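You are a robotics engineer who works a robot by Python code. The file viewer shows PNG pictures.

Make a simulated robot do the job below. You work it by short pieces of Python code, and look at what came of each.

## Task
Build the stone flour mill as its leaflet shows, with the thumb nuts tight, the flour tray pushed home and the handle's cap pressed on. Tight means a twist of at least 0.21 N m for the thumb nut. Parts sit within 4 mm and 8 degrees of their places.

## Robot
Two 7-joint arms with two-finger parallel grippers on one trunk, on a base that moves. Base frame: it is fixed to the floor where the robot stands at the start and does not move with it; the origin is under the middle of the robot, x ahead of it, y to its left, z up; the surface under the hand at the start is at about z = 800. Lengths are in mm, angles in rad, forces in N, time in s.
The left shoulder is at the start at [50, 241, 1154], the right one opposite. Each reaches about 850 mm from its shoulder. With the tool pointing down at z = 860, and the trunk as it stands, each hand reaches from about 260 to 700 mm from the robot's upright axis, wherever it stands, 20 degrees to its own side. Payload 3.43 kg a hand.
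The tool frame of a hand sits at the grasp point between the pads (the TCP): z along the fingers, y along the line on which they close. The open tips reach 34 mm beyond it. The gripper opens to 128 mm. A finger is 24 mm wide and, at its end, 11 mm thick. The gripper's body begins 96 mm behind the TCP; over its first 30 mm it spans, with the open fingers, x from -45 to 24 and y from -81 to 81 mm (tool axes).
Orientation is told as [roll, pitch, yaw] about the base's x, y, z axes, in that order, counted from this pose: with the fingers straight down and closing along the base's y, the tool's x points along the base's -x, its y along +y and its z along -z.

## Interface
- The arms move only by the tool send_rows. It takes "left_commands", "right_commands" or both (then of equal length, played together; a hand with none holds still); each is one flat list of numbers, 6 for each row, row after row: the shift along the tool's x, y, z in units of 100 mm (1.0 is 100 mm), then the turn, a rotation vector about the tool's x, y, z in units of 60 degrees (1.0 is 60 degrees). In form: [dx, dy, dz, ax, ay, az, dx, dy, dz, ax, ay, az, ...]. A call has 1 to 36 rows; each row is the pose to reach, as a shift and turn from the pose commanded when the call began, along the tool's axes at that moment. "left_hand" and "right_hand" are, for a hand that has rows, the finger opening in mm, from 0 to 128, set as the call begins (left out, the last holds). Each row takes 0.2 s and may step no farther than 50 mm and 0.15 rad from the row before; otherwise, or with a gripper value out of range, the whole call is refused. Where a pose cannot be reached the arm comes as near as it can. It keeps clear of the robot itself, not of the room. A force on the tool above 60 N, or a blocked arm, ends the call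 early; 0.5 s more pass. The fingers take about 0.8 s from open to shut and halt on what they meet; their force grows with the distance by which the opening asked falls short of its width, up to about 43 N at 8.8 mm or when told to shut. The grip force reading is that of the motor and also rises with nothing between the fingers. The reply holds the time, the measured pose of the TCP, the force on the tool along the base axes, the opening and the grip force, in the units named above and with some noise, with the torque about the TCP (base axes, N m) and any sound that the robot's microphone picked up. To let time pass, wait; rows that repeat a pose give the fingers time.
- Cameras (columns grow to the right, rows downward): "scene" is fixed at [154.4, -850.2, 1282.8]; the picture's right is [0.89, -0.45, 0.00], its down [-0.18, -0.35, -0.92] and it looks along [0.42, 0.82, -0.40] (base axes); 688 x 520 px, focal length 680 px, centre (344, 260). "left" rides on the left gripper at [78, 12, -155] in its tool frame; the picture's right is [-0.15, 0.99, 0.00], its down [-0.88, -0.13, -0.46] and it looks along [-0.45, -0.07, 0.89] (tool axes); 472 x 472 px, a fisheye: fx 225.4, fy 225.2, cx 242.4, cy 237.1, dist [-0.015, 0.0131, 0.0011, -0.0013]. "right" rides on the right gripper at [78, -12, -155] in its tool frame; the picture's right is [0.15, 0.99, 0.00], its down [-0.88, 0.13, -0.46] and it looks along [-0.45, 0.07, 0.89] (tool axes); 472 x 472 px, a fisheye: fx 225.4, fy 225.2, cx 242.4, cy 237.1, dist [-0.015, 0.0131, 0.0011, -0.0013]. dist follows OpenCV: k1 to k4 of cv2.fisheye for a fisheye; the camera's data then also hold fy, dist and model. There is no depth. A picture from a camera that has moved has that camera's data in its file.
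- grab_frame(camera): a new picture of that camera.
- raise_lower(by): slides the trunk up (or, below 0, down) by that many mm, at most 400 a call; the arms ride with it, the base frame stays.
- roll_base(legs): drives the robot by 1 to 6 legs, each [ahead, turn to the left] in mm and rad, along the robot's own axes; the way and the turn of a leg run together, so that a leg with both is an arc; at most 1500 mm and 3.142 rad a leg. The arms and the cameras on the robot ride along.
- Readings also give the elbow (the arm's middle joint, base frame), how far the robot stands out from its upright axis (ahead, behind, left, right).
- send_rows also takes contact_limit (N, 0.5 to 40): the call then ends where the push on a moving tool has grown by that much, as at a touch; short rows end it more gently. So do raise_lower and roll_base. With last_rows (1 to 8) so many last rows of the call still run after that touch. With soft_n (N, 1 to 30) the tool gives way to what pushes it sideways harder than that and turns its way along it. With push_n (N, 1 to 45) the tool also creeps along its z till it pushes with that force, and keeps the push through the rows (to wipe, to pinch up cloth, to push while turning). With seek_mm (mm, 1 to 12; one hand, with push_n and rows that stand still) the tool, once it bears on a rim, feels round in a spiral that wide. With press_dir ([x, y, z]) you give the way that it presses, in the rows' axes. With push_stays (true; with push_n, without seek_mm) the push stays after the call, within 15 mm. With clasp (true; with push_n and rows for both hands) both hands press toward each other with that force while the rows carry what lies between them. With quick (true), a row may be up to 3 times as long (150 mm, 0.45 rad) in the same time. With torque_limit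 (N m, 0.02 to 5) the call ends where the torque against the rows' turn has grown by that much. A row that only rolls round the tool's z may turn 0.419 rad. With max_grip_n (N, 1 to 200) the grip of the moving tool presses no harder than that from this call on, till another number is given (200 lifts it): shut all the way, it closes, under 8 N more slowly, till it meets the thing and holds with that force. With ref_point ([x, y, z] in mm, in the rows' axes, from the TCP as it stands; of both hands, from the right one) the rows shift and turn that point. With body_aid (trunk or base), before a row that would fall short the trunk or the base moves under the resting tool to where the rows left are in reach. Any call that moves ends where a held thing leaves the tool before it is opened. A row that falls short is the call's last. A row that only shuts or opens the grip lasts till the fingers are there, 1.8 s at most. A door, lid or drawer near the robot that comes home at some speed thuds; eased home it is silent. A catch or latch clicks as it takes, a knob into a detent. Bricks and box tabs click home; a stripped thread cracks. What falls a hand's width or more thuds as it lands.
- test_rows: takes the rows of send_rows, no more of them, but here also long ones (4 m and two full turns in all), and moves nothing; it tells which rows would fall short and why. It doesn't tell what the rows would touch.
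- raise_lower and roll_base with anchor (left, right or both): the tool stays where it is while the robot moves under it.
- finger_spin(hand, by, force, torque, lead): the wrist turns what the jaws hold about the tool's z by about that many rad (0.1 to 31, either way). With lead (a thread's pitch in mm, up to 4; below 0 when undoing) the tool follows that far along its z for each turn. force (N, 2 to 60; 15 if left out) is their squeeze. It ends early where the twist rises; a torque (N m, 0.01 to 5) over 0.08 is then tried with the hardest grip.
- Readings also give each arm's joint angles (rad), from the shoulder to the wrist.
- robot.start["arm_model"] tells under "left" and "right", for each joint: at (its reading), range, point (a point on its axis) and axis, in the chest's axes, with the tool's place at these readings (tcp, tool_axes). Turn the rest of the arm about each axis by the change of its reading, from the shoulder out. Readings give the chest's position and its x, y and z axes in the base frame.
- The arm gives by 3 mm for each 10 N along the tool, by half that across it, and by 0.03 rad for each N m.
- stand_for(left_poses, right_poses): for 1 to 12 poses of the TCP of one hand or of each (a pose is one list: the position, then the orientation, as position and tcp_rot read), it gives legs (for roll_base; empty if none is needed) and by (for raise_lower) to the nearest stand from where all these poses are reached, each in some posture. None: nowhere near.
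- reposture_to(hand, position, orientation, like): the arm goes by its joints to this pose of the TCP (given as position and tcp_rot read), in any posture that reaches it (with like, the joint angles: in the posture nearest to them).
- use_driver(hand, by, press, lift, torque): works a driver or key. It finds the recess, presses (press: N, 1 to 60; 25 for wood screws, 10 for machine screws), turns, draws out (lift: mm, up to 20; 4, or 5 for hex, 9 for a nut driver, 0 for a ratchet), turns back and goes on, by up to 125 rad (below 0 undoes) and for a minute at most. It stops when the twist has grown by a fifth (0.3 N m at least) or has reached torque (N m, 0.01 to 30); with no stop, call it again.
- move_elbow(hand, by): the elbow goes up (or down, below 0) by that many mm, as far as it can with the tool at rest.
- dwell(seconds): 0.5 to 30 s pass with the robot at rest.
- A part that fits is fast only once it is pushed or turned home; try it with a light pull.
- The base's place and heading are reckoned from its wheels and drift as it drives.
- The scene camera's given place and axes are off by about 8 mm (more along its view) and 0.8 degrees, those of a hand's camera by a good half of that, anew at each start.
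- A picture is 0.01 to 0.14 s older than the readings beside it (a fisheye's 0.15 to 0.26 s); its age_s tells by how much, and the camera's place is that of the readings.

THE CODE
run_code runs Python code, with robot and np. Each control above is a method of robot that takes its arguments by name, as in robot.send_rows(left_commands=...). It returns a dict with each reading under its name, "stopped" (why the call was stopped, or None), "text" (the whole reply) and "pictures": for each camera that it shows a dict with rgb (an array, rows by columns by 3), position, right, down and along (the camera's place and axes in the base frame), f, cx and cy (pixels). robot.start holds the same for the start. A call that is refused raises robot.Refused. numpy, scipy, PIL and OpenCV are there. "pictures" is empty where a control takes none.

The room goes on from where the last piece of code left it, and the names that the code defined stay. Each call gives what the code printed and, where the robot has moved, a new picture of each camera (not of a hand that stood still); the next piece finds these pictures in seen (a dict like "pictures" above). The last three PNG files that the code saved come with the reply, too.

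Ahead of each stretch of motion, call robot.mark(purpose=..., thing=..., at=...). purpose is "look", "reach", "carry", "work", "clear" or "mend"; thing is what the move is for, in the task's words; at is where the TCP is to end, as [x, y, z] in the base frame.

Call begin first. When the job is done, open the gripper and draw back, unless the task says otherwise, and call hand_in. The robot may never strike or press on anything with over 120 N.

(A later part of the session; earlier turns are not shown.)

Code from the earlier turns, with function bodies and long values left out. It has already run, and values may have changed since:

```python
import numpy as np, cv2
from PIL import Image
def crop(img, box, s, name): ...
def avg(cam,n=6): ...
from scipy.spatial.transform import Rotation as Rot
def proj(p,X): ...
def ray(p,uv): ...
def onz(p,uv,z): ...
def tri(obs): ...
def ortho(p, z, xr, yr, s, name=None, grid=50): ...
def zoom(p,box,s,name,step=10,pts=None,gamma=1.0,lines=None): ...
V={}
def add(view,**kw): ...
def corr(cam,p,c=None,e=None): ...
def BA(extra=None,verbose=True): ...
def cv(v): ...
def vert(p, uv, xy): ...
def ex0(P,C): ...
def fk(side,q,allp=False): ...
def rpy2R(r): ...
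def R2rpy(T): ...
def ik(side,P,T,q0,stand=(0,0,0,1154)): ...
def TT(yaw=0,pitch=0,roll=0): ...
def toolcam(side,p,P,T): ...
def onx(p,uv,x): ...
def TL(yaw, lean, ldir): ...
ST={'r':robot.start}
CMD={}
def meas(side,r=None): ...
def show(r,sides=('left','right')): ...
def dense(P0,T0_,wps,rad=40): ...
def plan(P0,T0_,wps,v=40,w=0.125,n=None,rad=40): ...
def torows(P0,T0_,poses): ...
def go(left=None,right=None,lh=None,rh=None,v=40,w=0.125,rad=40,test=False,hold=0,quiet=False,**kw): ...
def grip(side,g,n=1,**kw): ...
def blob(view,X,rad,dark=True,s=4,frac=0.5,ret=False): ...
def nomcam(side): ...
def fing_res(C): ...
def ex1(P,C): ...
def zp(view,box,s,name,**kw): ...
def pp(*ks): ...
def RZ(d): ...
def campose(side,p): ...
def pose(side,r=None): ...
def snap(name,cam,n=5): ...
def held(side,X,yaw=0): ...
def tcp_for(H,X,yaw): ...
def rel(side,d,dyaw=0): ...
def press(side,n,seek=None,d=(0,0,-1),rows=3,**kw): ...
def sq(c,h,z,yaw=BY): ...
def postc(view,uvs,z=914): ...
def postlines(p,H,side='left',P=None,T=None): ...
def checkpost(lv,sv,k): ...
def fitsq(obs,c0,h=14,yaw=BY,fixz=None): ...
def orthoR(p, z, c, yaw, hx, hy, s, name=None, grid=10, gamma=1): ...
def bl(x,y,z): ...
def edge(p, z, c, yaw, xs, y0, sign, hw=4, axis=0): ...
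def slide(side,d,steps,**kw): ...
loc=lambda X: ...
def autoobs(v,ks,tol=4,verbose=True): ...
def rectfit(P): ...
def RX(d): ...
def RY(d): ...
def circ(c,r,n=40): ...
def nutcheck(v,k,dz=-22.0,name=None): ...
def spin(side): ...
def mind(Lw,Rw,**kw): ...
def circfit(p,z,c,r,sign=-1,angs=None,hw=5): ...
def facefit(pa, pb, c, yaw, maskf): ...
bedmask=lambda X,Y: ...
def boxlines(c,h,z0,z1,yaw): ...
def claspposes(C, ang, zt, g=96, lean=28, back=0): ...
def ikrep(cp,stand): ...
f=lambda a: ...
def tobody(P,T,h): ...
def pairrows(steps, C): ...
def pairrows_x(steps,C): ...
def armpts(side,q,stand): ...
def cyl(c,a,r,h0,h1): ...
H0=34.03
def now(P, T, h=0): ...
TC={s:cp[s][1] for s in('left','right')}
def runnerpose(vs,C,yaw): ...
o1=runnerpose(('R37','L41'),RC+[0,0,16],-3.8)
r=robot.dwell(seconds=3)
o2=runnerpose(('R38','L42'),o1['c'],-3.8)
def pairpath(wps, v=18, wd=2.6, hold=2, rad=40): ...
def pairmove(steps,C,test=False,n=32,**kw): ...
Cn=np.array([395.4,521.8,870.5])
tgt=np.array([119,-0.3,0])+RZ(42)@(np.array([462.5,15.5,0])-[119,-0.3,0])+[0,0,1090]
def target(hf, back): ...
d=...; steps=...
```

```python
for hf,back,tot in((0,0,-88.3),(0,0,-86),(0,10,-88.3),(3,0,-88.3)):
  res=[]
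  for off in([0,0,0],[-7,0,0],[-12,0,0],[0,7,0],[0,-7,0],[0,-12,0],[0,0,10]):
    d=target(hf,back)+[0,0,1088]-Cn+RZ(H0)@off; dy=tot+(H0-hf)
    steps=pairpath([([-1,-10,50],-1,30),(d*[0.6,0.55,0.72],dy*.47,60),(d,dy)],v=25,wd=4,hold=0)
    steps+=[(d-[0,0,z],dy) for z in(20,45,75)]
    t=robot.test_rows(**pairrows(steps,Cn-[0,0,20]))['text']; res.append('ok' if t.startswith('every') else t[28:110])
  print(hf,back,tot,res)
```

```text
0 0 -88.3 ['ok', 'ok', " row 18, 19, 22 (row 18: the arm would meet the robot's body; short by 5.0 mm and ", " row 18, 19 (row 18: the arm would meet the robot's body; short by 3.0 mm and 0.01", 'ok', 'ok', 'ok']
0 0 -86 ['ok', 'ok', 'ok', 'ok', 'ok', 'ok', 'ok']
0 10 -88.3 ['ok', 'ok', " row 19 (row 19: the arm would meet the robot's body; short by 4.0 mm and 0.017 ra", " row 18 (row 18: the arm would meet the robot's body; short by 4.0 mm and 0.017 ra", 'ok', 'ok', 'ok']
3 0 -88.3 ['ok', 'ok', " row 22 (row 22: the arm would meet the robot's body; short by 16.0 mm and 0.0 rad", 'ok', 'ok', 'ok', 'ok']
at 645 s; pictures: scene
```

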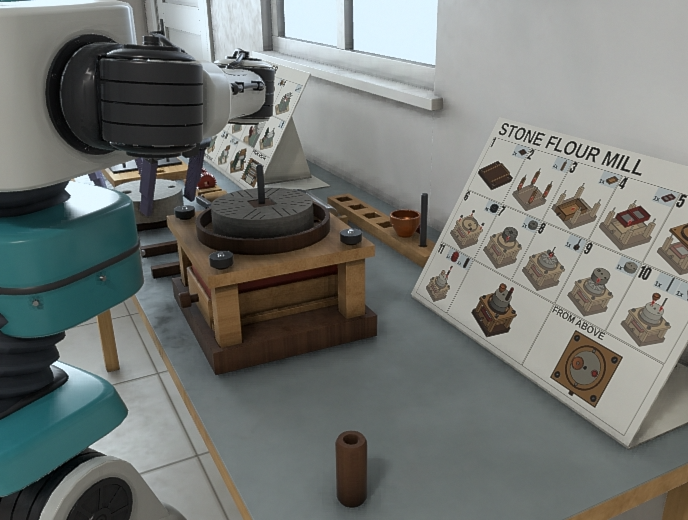

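```python
d=target(0,0)+[0,0,1090]-Cn; dy=-86+H0
steps=pairpath([([-1,-10,50],-1,30),(d*[0.6,0.55,0.72],dy*.47,60),(d,dy)],v=17)
pairmove(steps,Cn-[0,0,20],test=True)
robot.mark(purpose='carry',thing='runner stone',at=list(np.round(Cn+d+RZ(dy)@(CMD['right'][0]-Cn),1)))
r=pairmove(steps,Cn-[0,0,20])
snap('R39','right'); snap('L43','left'); snap('S43','scene')
o3=runnerpose(('R39','L43'),Cn+d,-3.8+dy)
for a_,b_ in(('R38','R39'),('L42','L43')):
    print(b_,[np.round(np.array(blob(b_,o3[k],rad)[:2])-blob(a_,o2[k],rad)[:2],2) for k,rad in(('c',11),('h',11),('f',17))])
```

```text
29 rows every row is in reach
t 649.1 stopped: stopped in row 19 (left hand): the held thing left the tool; the commanded pose is now the measured one
left [384.2, 386.3, 1055.1] rpy [-0.1 23.4 86.9] F [-0.4, -0.2, -1.0] M [0.0, 0.01, 0.0] gap 95.9 grip 0.1 q [ 1.65  0.77 -1.32  1.59 -1.1   1.77 -1.28]
right [381.7, 250.6, 1055.6] rpy [  0.3  23.8 -93.4] F [0.4, 0.6, -0.8] M [-0.02, -0.01, -0.01] gap 96.2 grip 0.1 q [ 1.81  0.29 -1.4   2.04 -1.58  1.4   0.87]
  > left joints allow a turn about the tool's z of: [1.745, -4.712]
  > right joints allow a turn about the tool's z of: [2.094, -3.84]
  > heard: thud, thud
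  > stops so far: 1
  > stopped in row 19 (left hand): the held thing left the tool; the commanded pose is now the measured one
None None
left [ 384.9  384.8 1054.9] cmd-meas rot [-0.6 -0.  29. ]
right [ 382.2  249.9 1055.2] cmd-meas rot [ 0.   0.3 29.5]
holes {'c': array([ 385.6,  218.2, 1102.8]), 'h': array([ 423. ,  167.8, 1085.9]), 'f': array([ 382.9,  247.1, 1096.2])} yaw -63.1 tilt -6.57
R39 [array([ -8.76, 148.17]), array([-17.31, 165.7 ]), array([ 38.98, 125.49])]
L43 [array([ -25.42, -126.03]), array([ -22.88, -108.91]), array([ -65.43, -115.24])]
at 651 s; pictures: scene, right, left
```

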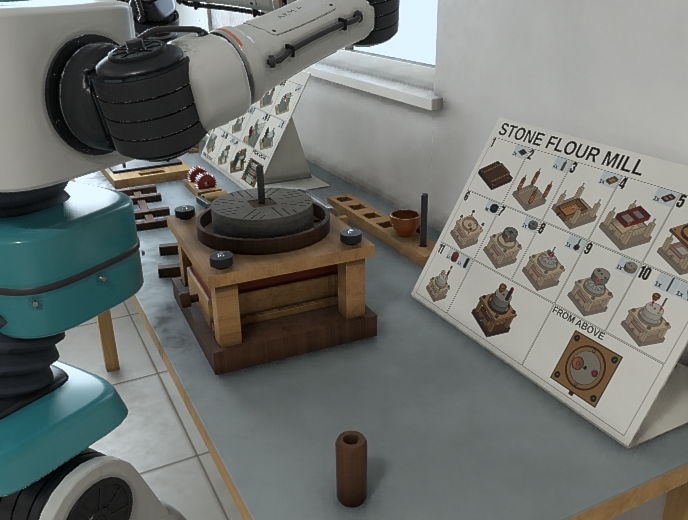

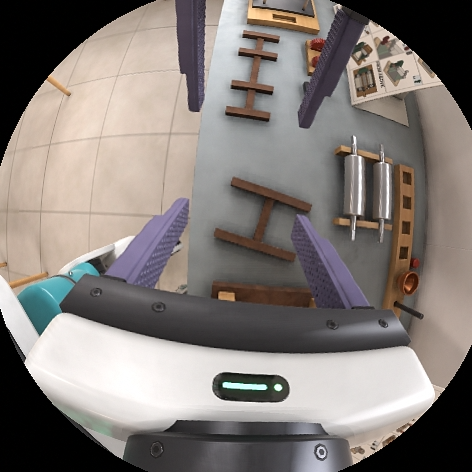

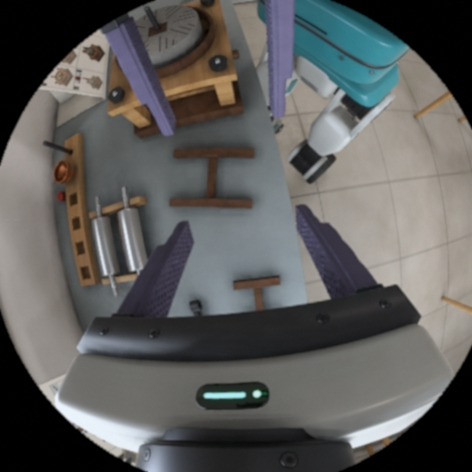

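```python
print(ST['r']['text'])
snap('R40','right',9); snap('L44','left',9); snap('S44','scene',9)
zoom(cv('R40'),(0,0,472,330),2.6,'a.png',step=20)
zoom(cv('L44'),(0,0,472,350),2.6,'b.png',step=20)
zoom(cv('S44'),(0,100,460,520),2.6,'c.png',step=20)
```

```text
time: 649.1
left_position: [384.2, 386.3, 1055.1]
left_tcp_rot: [-0.002, 0.408, 1.517]
left_contact_force: [-0.4, -0.2, -1.0]
left_torque: [0.0, 0.01, 0.0]
left_finger_gap: 95.9
left_grip_force: 0.1
left_joint angles: [1.646, 0.77, -1.325, 1.587, -1.1, 1.77, -1.283]
left_elbow: [108.6, 527.9, 1182.2]
right_position: [381.7, 250.6, 1055.6]
right_tcp_rot: [0.006, 0.416, -1.63]
right_contact_force: [0.4, 0.6, -0.8]
right_torque: [-0.02, -0.01, -0.01]
right_finger_gap: 96.2
right_grip_force: 0.1
right_joint angles: [1.808, 0.293, -1.403, 2.039, -1.581, 1.405, 0.874]
right_elbow: [577.1, -66.8, 1235.3]
left joints allow a turn about the tool's z of: [1.745, -4.712]
right joints allow a turn about the tool's z of: [2.094, -3.84]
trunk travel left (down, up): [-331.0, 70.0]
robot x, y, heading: [119.5, -4.1, 0.591]
stands out: [547.0, 280.0, 512.0, 368.0]
chest position: [117.9, -0.2, 1159.7]
chest axes: [[0.8287, 0.5598, -0.0001], [-0.5598, 0.8287, -0.0006], [-0.0002, 0.0006, 1.0]]
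heard: thud, thud
stops so far: 1
stopped in row 19 (left hand): the held thing left the tool; the commanded pose is now the measured one
at 653 s; pictures: a.png, b.png, c.png
```

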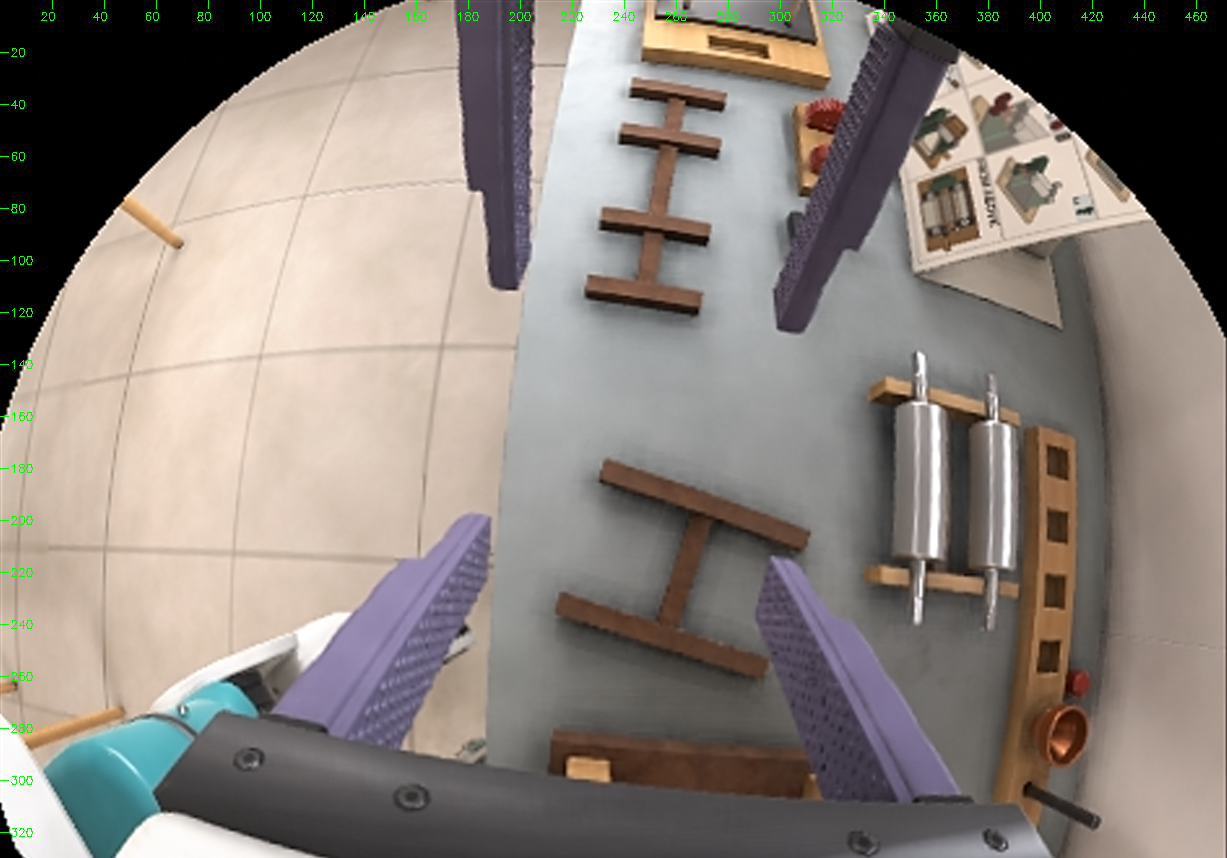

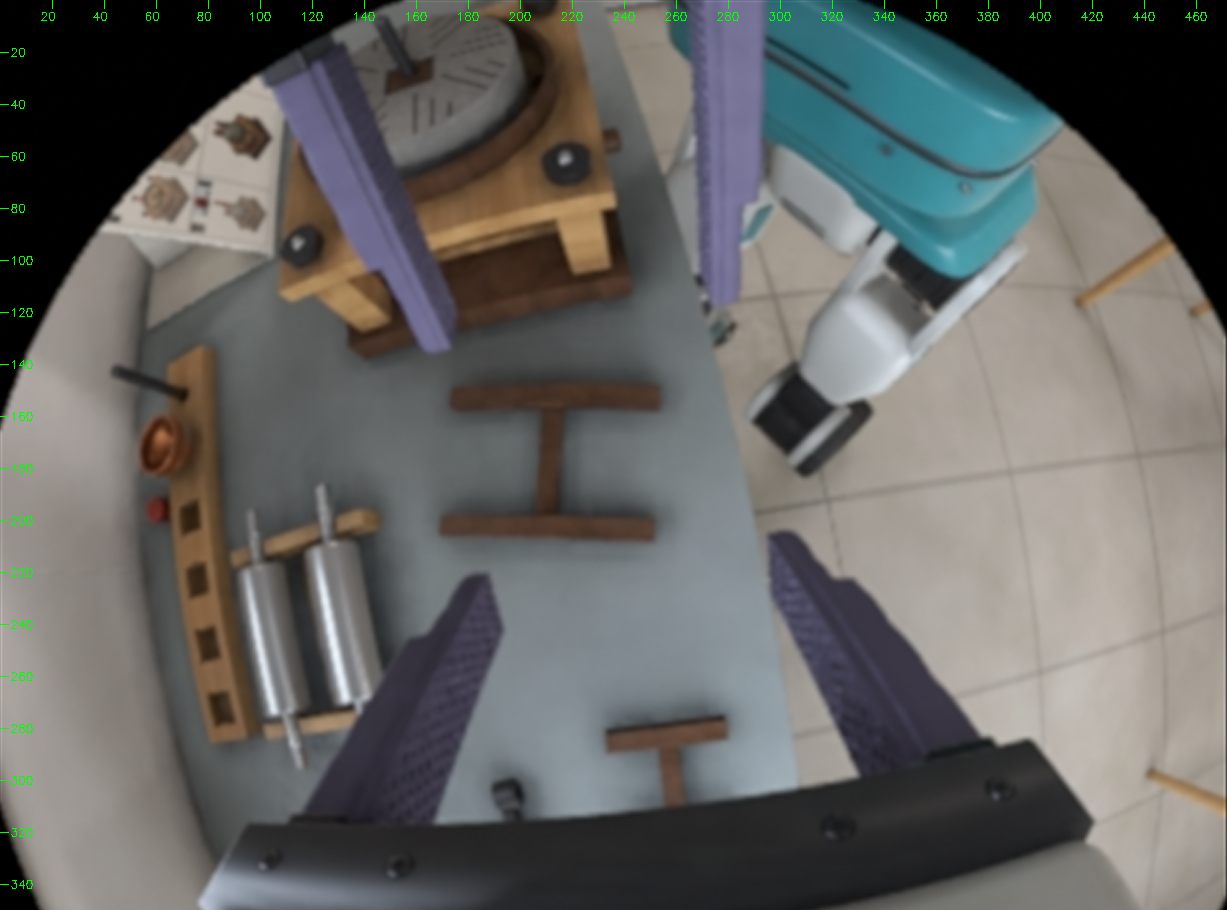

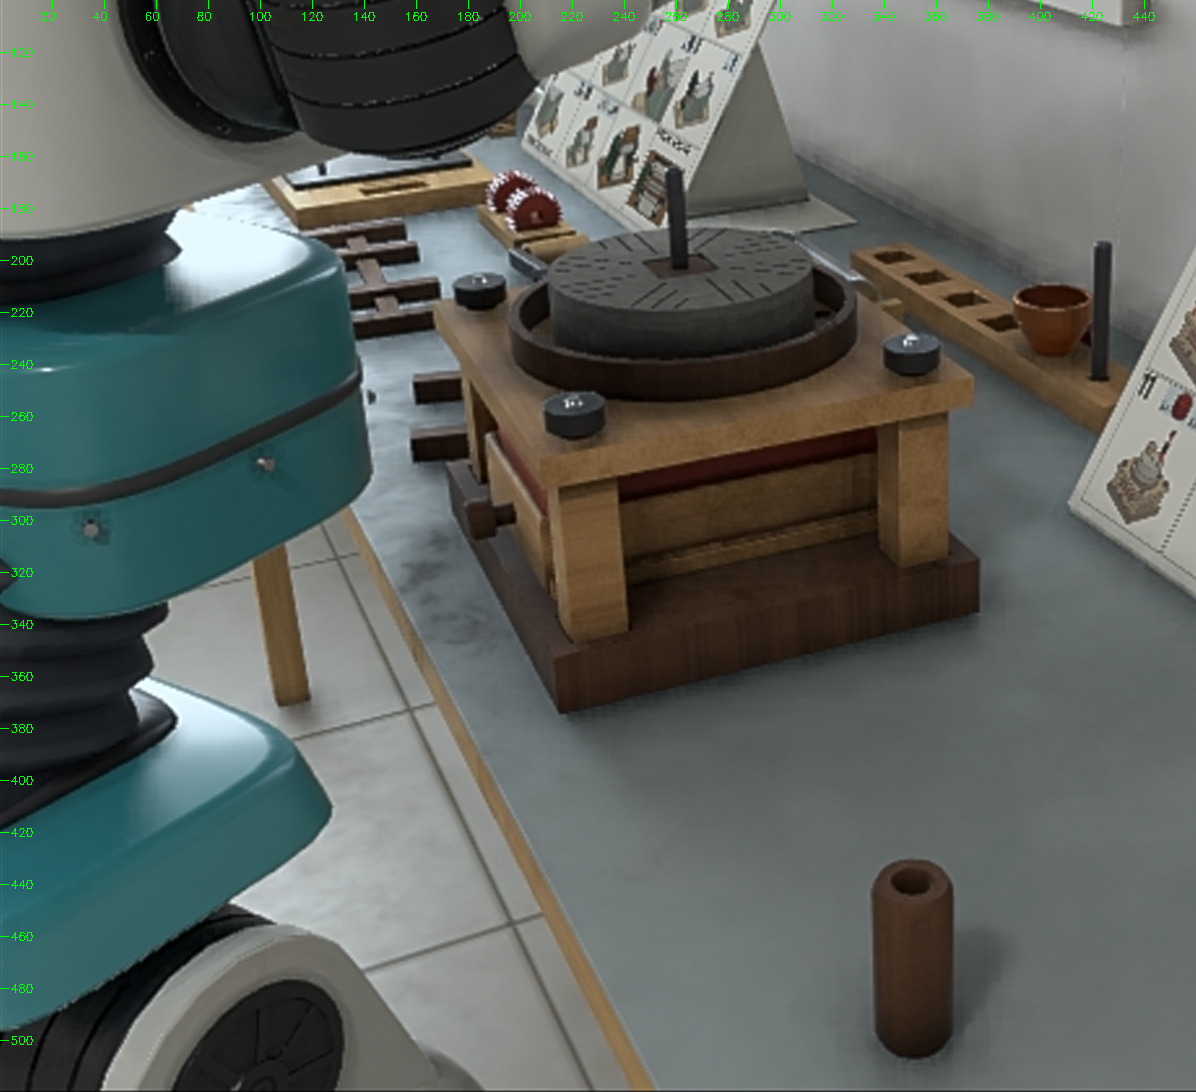

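```python
pc=ST['r']['pictures']; print({k:v.get('age_s') for k,v in pc.items()})
Image.fromarray(np.hstack([cv2.resize(pc[k]['rgb'],None,fx=1.7,fy=1.7) for k in('right','left')])).save('a.png')
Image.fromarray(cv2.resize(pc['scene']['rgb'],None,fx=1.5,fy=1.5)).save('b.png')
Image.fromarray(np.hstack([cv2.resize(robot.grab_frame(camera=k)['pictures'][k]['rgb'],None,fx=1.7,fy=1.7) for k in('right','left')])).save('c.png')
```

```text
{}
Traceback (most recent call last):
  File "code134", line 2, in <module>
    Image.fromarray(np.hstack([cv2.resize(pc[k]['rgb'],None,fx=1.7,fy=1.7) for k in('right','left')])).save('a.png')
                                          ~~^^^
KeyError: 'right'
at 653 s; pictures: none, as the robot has not moved
```

```python
snap('R41','right',9); snap('L45','left',9); snap('S45','scene',9)
def dif(a,b,g=6):
    A=V[a][1]['rgb'].astype(float); B=V[b][1]['rgb'].astype(float); B*=A.mean()/B.mean()
    return np.clip(128+(A-B)*g,0,255).astype(np.uint8)
Image.fromarray(np.vstack([np.hstack([V['R39'][1]['rgb'],dif('R39','R41'),dif('R40','R41')]),np.hstack([V['L43'][1]['rgb'],dif('L43','L45'),dif('L44','L45')])])).save('a.png')
Image.fromarray(np.hstack([dif('S43','S45'),dif('S40','S45',3)])).save('b.png')
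# floor plan from all cameras
def floorview(v,hx=1500,hy=1500,s=0.25,c=(0,200)):
    p=cv(v); im=orthoR(p,20,c,0,hx,hy,s,grid=0)
    xs=np.arange(hx,-hx,-1/s); ys=np.arange(hy,-hy,-1/s); Y,X=np.meshgrid(ys,xs); P=np.stack([X+c[0],Y+c[1],0*X+20],-1)
    d=P-p['position']; im[(d@p['along'])/np.linalg.norm(d,axis=-1)<0.3]=0
    for x in range(-1000,1501,500):
        for y in range(-1000,1501,500):
            u,w=int((hy-(y-c[1]))*s),int((hx-(x-c[0]))*s); cv2.drawMarker(im,(u,w),(0,255,0),0,7); cv2.putText(im,f"{x},{y}",(u+3,w-3),0,0.33,(0,255,0),1)
    return im
Image.fromarray(np.hstack([floorview('R41'),floorview('L45')])).save('c.png')
```

```text
at 653 s; pictures: a.png, b.png, c.png
```

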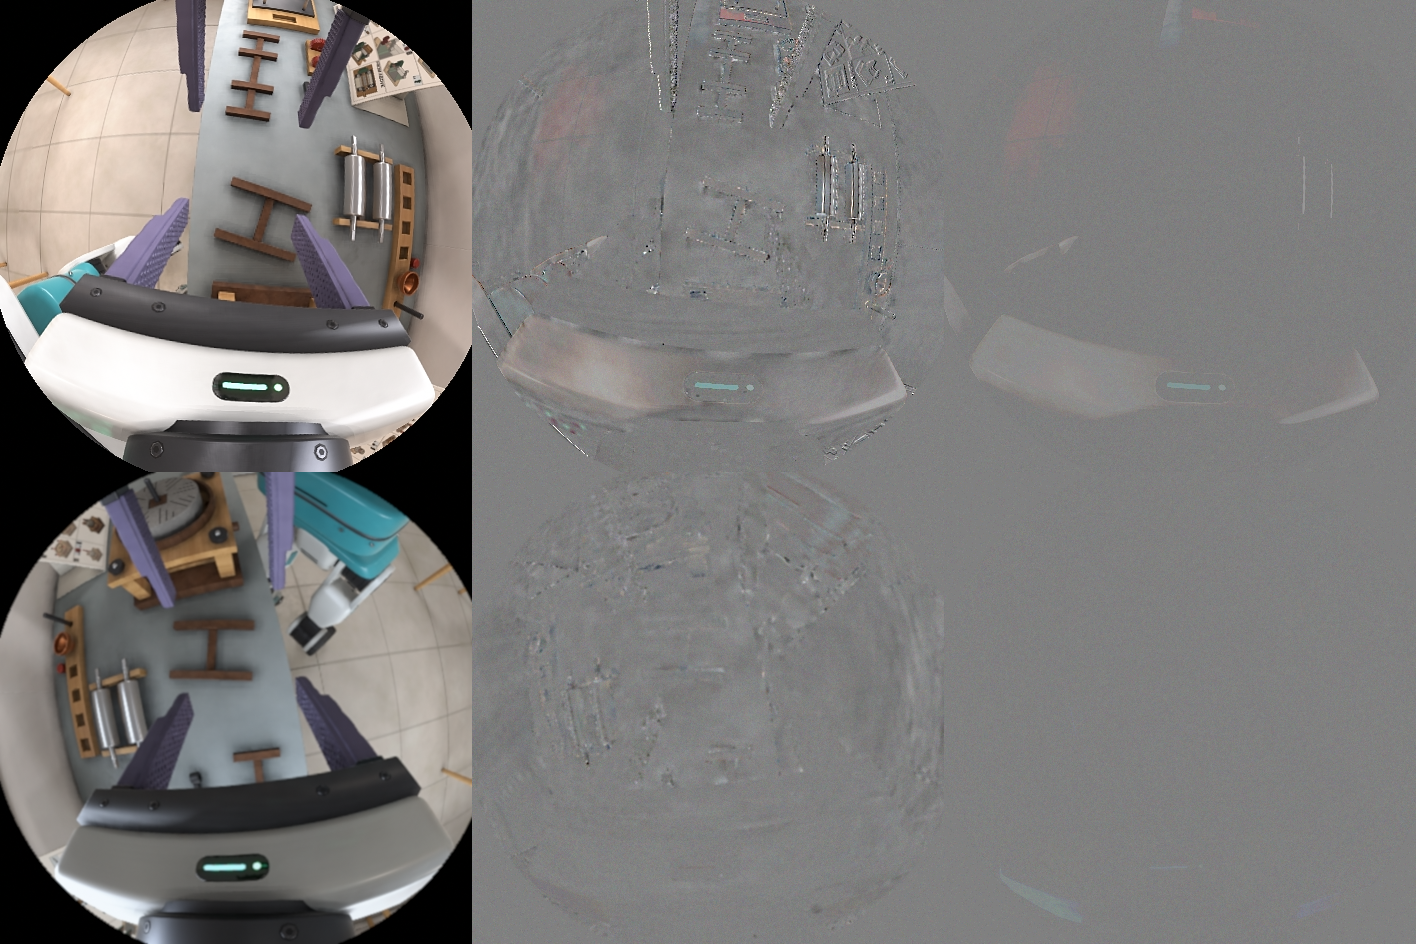

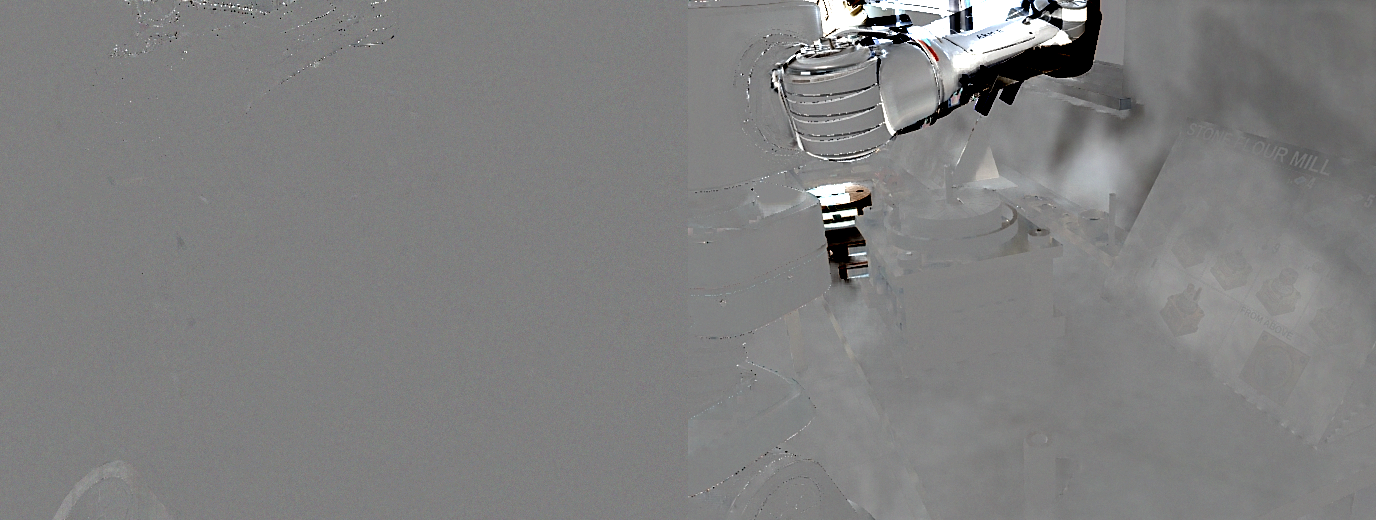

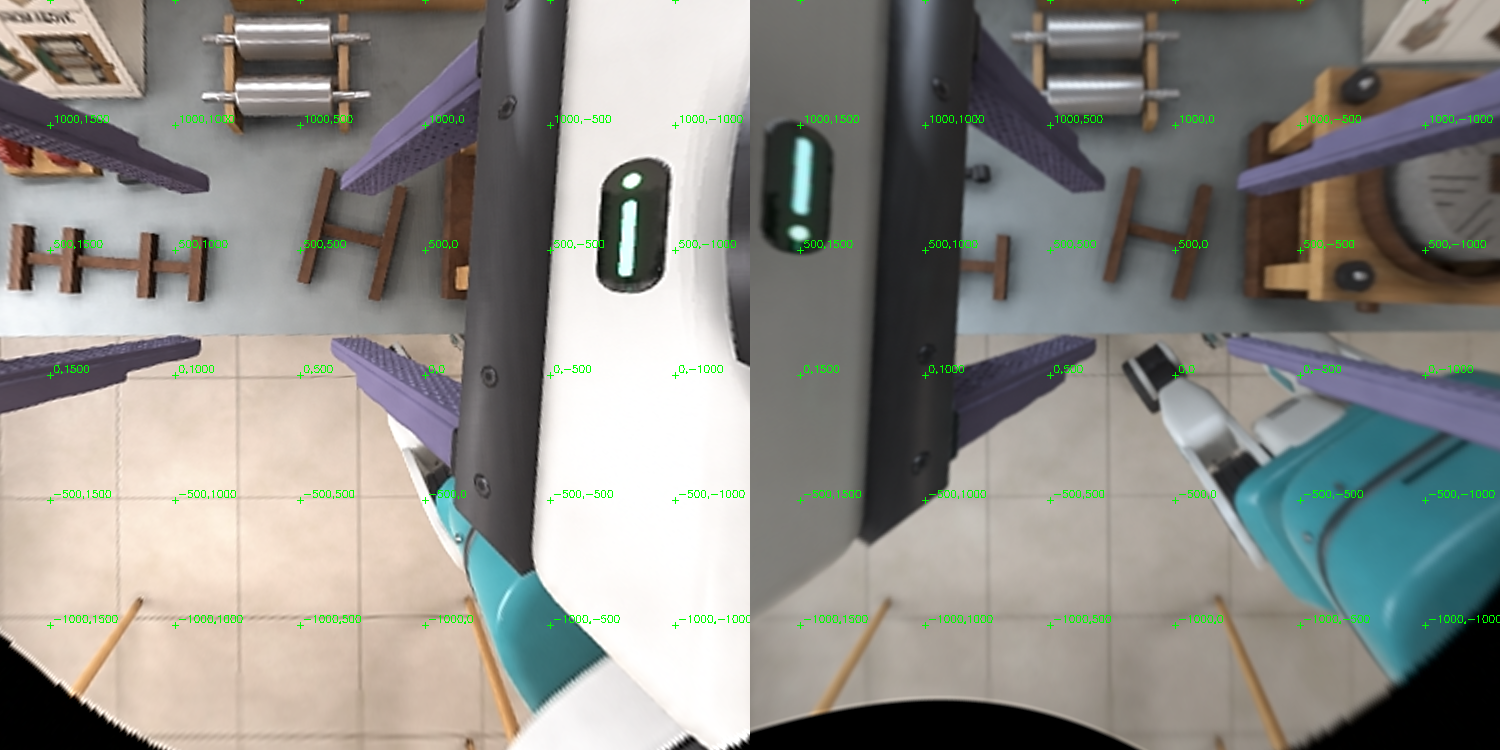

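```python
for s in('left','right'): CMD[s]=pose(s)
Lw=[(np.array([150,480,1010.]),TL(90,20,-90),80),(np.array([40,500,800.]),TL(90,16,-90))]
go(left=Lw,test=True)
robot.mark(purpose='look',thing='runner stone',at=[40,500,800])
r=go(left=Lw,hold=3)
snap('L46','left',9); zoom(cv('L46'),(0,0,472,350),2.6,'a.png',step=20)
Image.fromarray(floorview('L46')).save('b.png')
```

```text
14 rows; every row is in reach
left err [1.  0.2 0.2] [-0.04  0.06 -0.35]
t 656.5 stopped: None
left [41.0, 500.2, 800.2] rpy [ 0.1 16.  89.7] F [0.5, -0.6, -0.6] M [-0.02, 0.04, -0.01] gap 95.9 grip 0.0 q [ 1.22  1.82 -1.75  2.   -1.44  1.19 -2.08]
  > left joints allow a turn about the tool's z of: [0.873, -5.061]
  > stops so far: 1
at 657 s; pictures: scene, left, a.png, b.png
```

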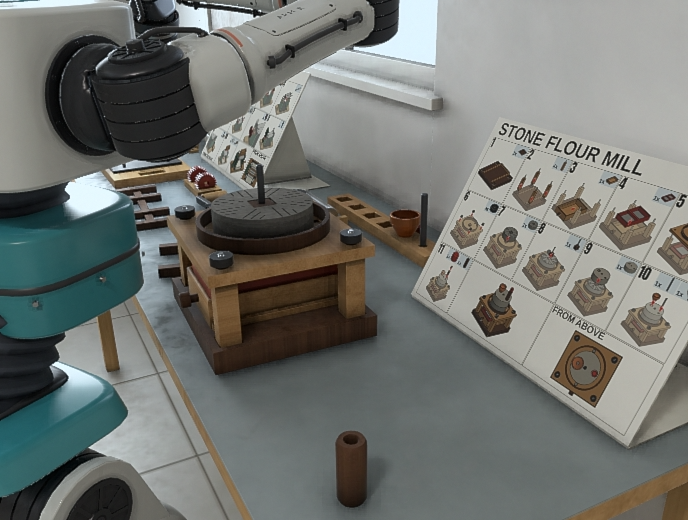

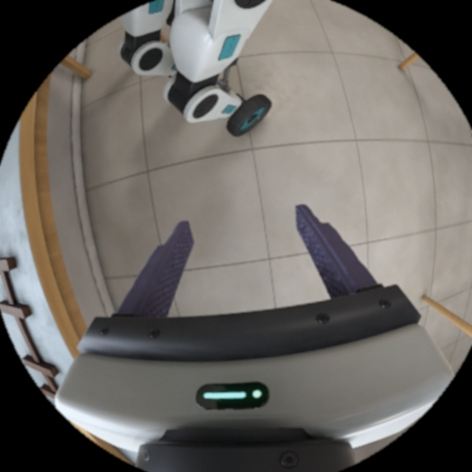

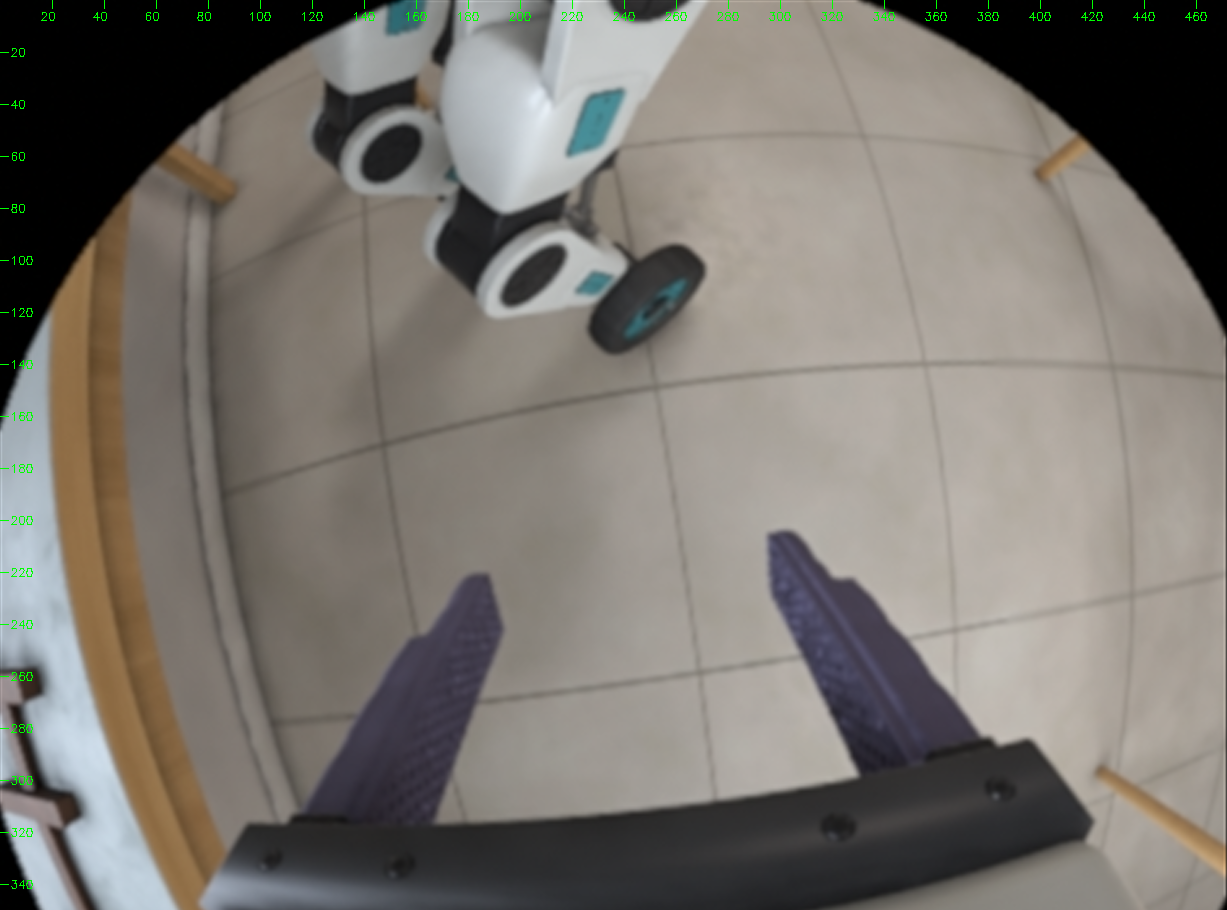

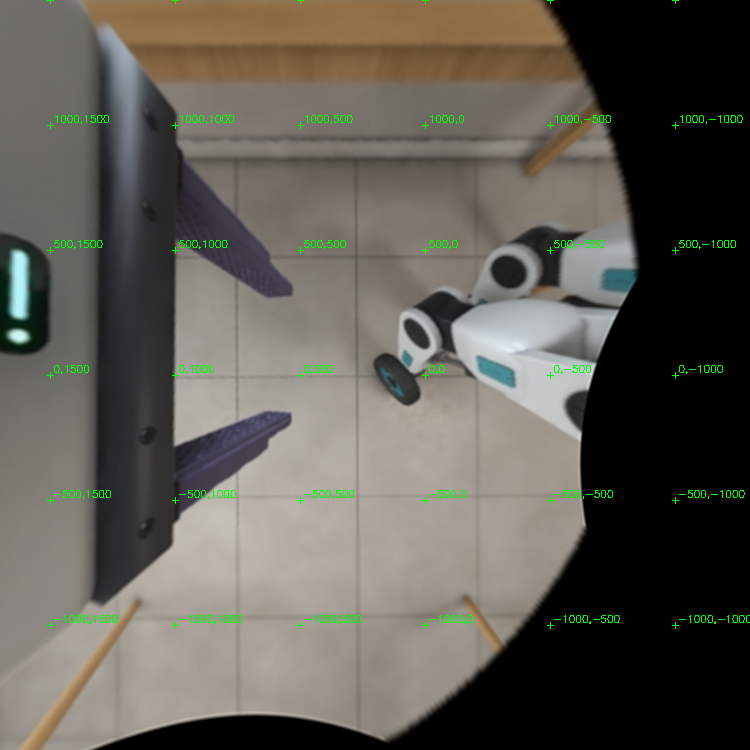

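```python
Lw=[(np.array([20,680,800.]),TL(90,30,90))]
go(left=Lw,test=True)
robot.mark(purpose='look',thing='runner stone',at=[20,680,800])
r=go(left=Lw,hold=3)
snap('L47','left',9); zoom(cv('L47'),(0,0,472,350),2.6,'a.png',step=20)
Image.fromarray(floorview('L47',2000,2000,0.2,(0,1200))).save('b.png')
```

```text
8 rows; every row is in reach
left err [0.8 1.  0.3] [ 0.31 -0.2  -0.45]
t 658.8 stopped: None
left [20.8, 681.0, 800.3] rpy [ -0.2 -30.3  89.7] F [0.0, 0.0, 0.3] M [-0.04, 0.01, -0.01] gap 95.9 grip 0.1 q [ 1.24  1.84 -1.87  1.98 -2.4   0.86 -1.59]
  > left joints allow a turn about the tool's z of: [1.571, -5.411]
  > stops so far: 1
at 659 s; pictures: scene, left, a.png, b.png
```

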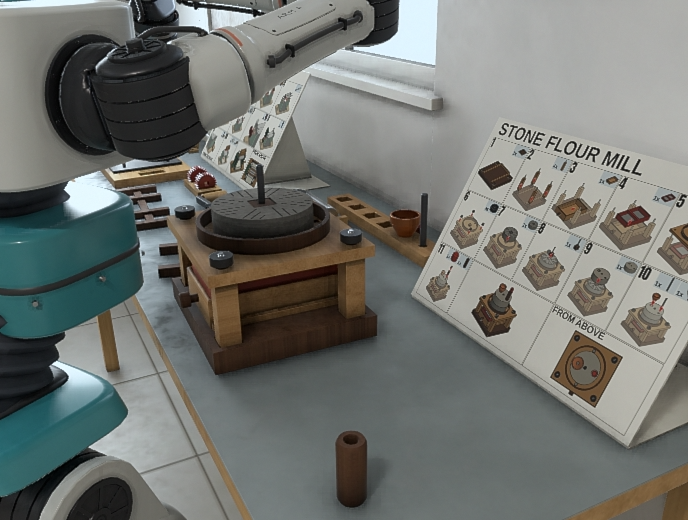

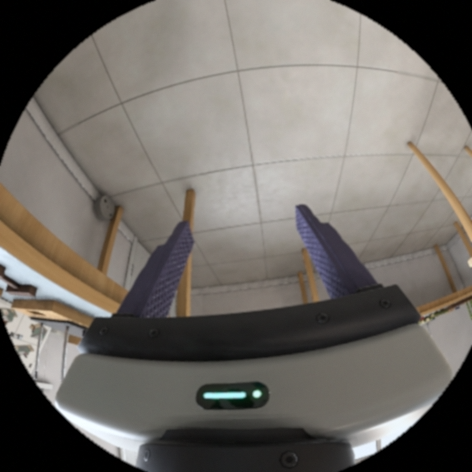

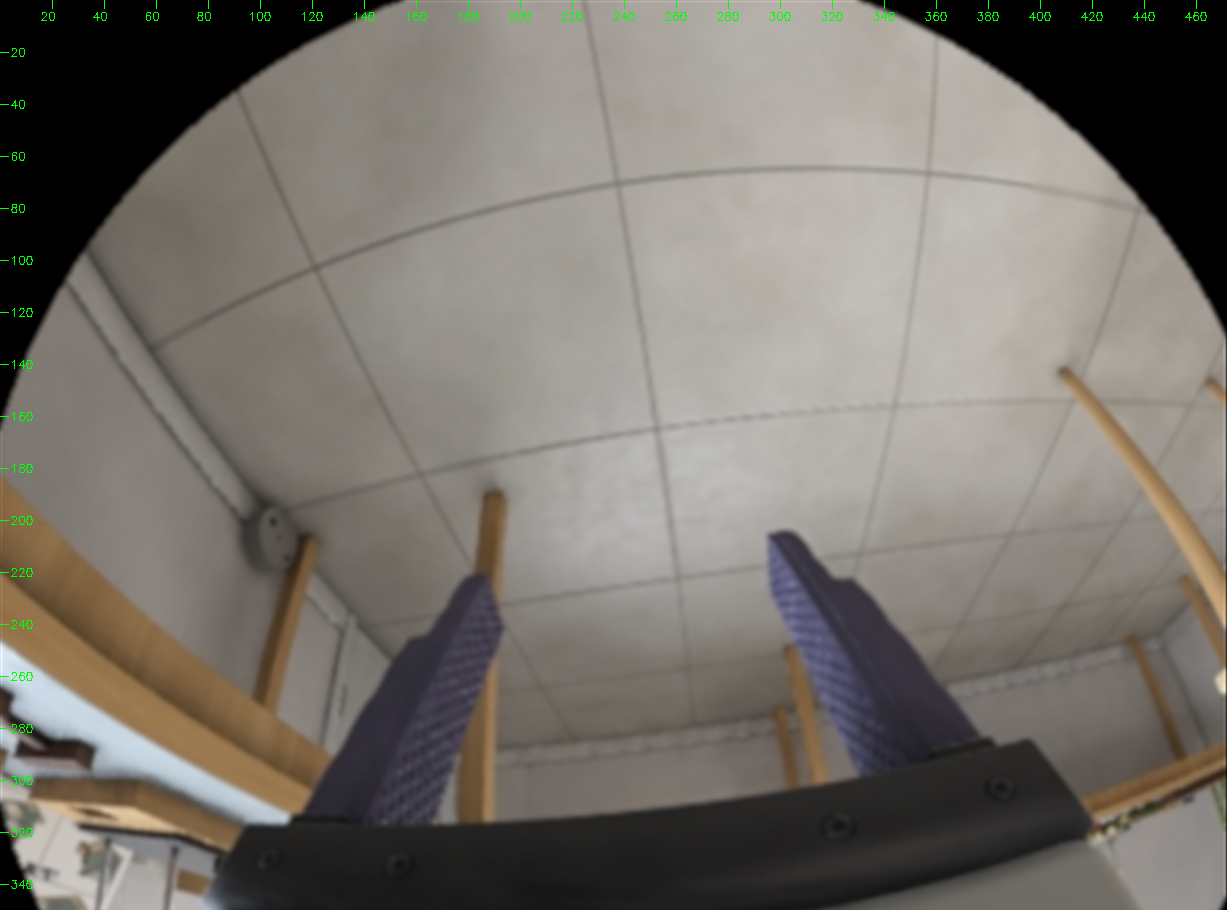

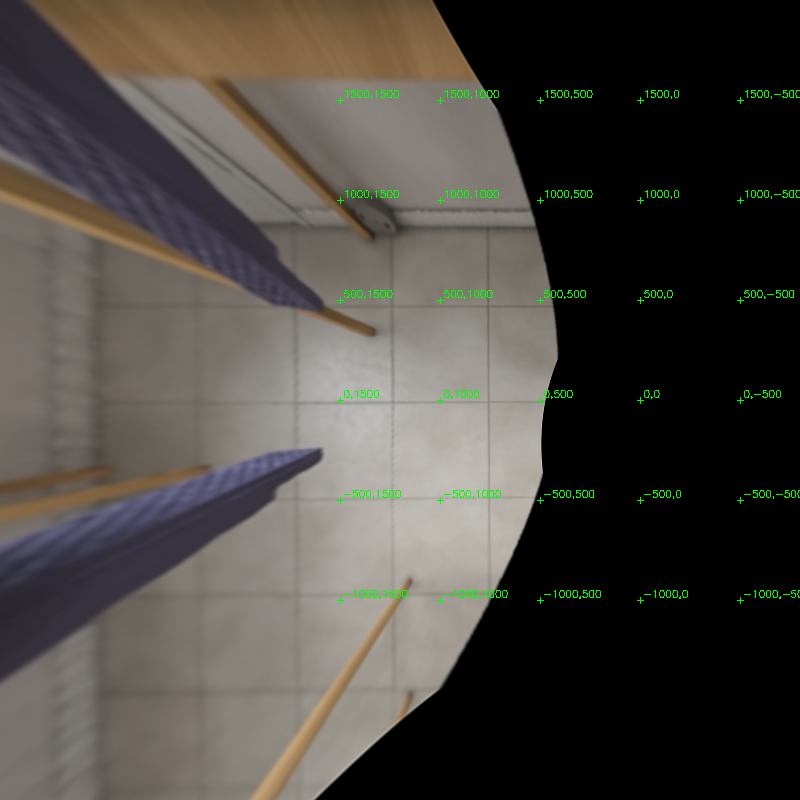

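```python
p=cv('L47'); print(p['position'])
zoom(p,(70,175,150,255),12,'a.png',step=5,gamma=0.7)
for nm,uv in(('back leg foot',(119,206)),('front leg foot',(190,189.5)),('skirt floor',(60,133)),('skirt floor2',(33,95)),('door?',(137,238)),('stone low',(107,194)),('far wall',(230,285)),('t2 leg',(304,249)),('t2 leg b',(299,272)),('t3 leg',(409,142))):
    print(nm,np.round(onz(p,uv,0)))
Image.fromarray(cv2.resize(V['S42'][1]['rgb'][0:260,60:460],None,fx=3,fy=3,interpolation=cv2.INTER_CUBIC)).save('b.png')
```

```text
[  8.29577129 533.280044   893.70765945]
back leg foot [ 827. 1358.   -0.]
front leg foot [ 346. 1352.    0.]
skirt floor [864. 768.   0.]
skirt floor2 [882. 520.   0.]
door? [ 893. 1713.    0.]
stone low [ 844. 1239.    0.]
far wall [ 393. 2807.    0.]
t2 leg [-356. 2211.    0.]
t2 leg b [-354. 2700.    0.]
t3 leg [-925. 1162.    0.]
at 659 s; pictures: a.png, b.png
```

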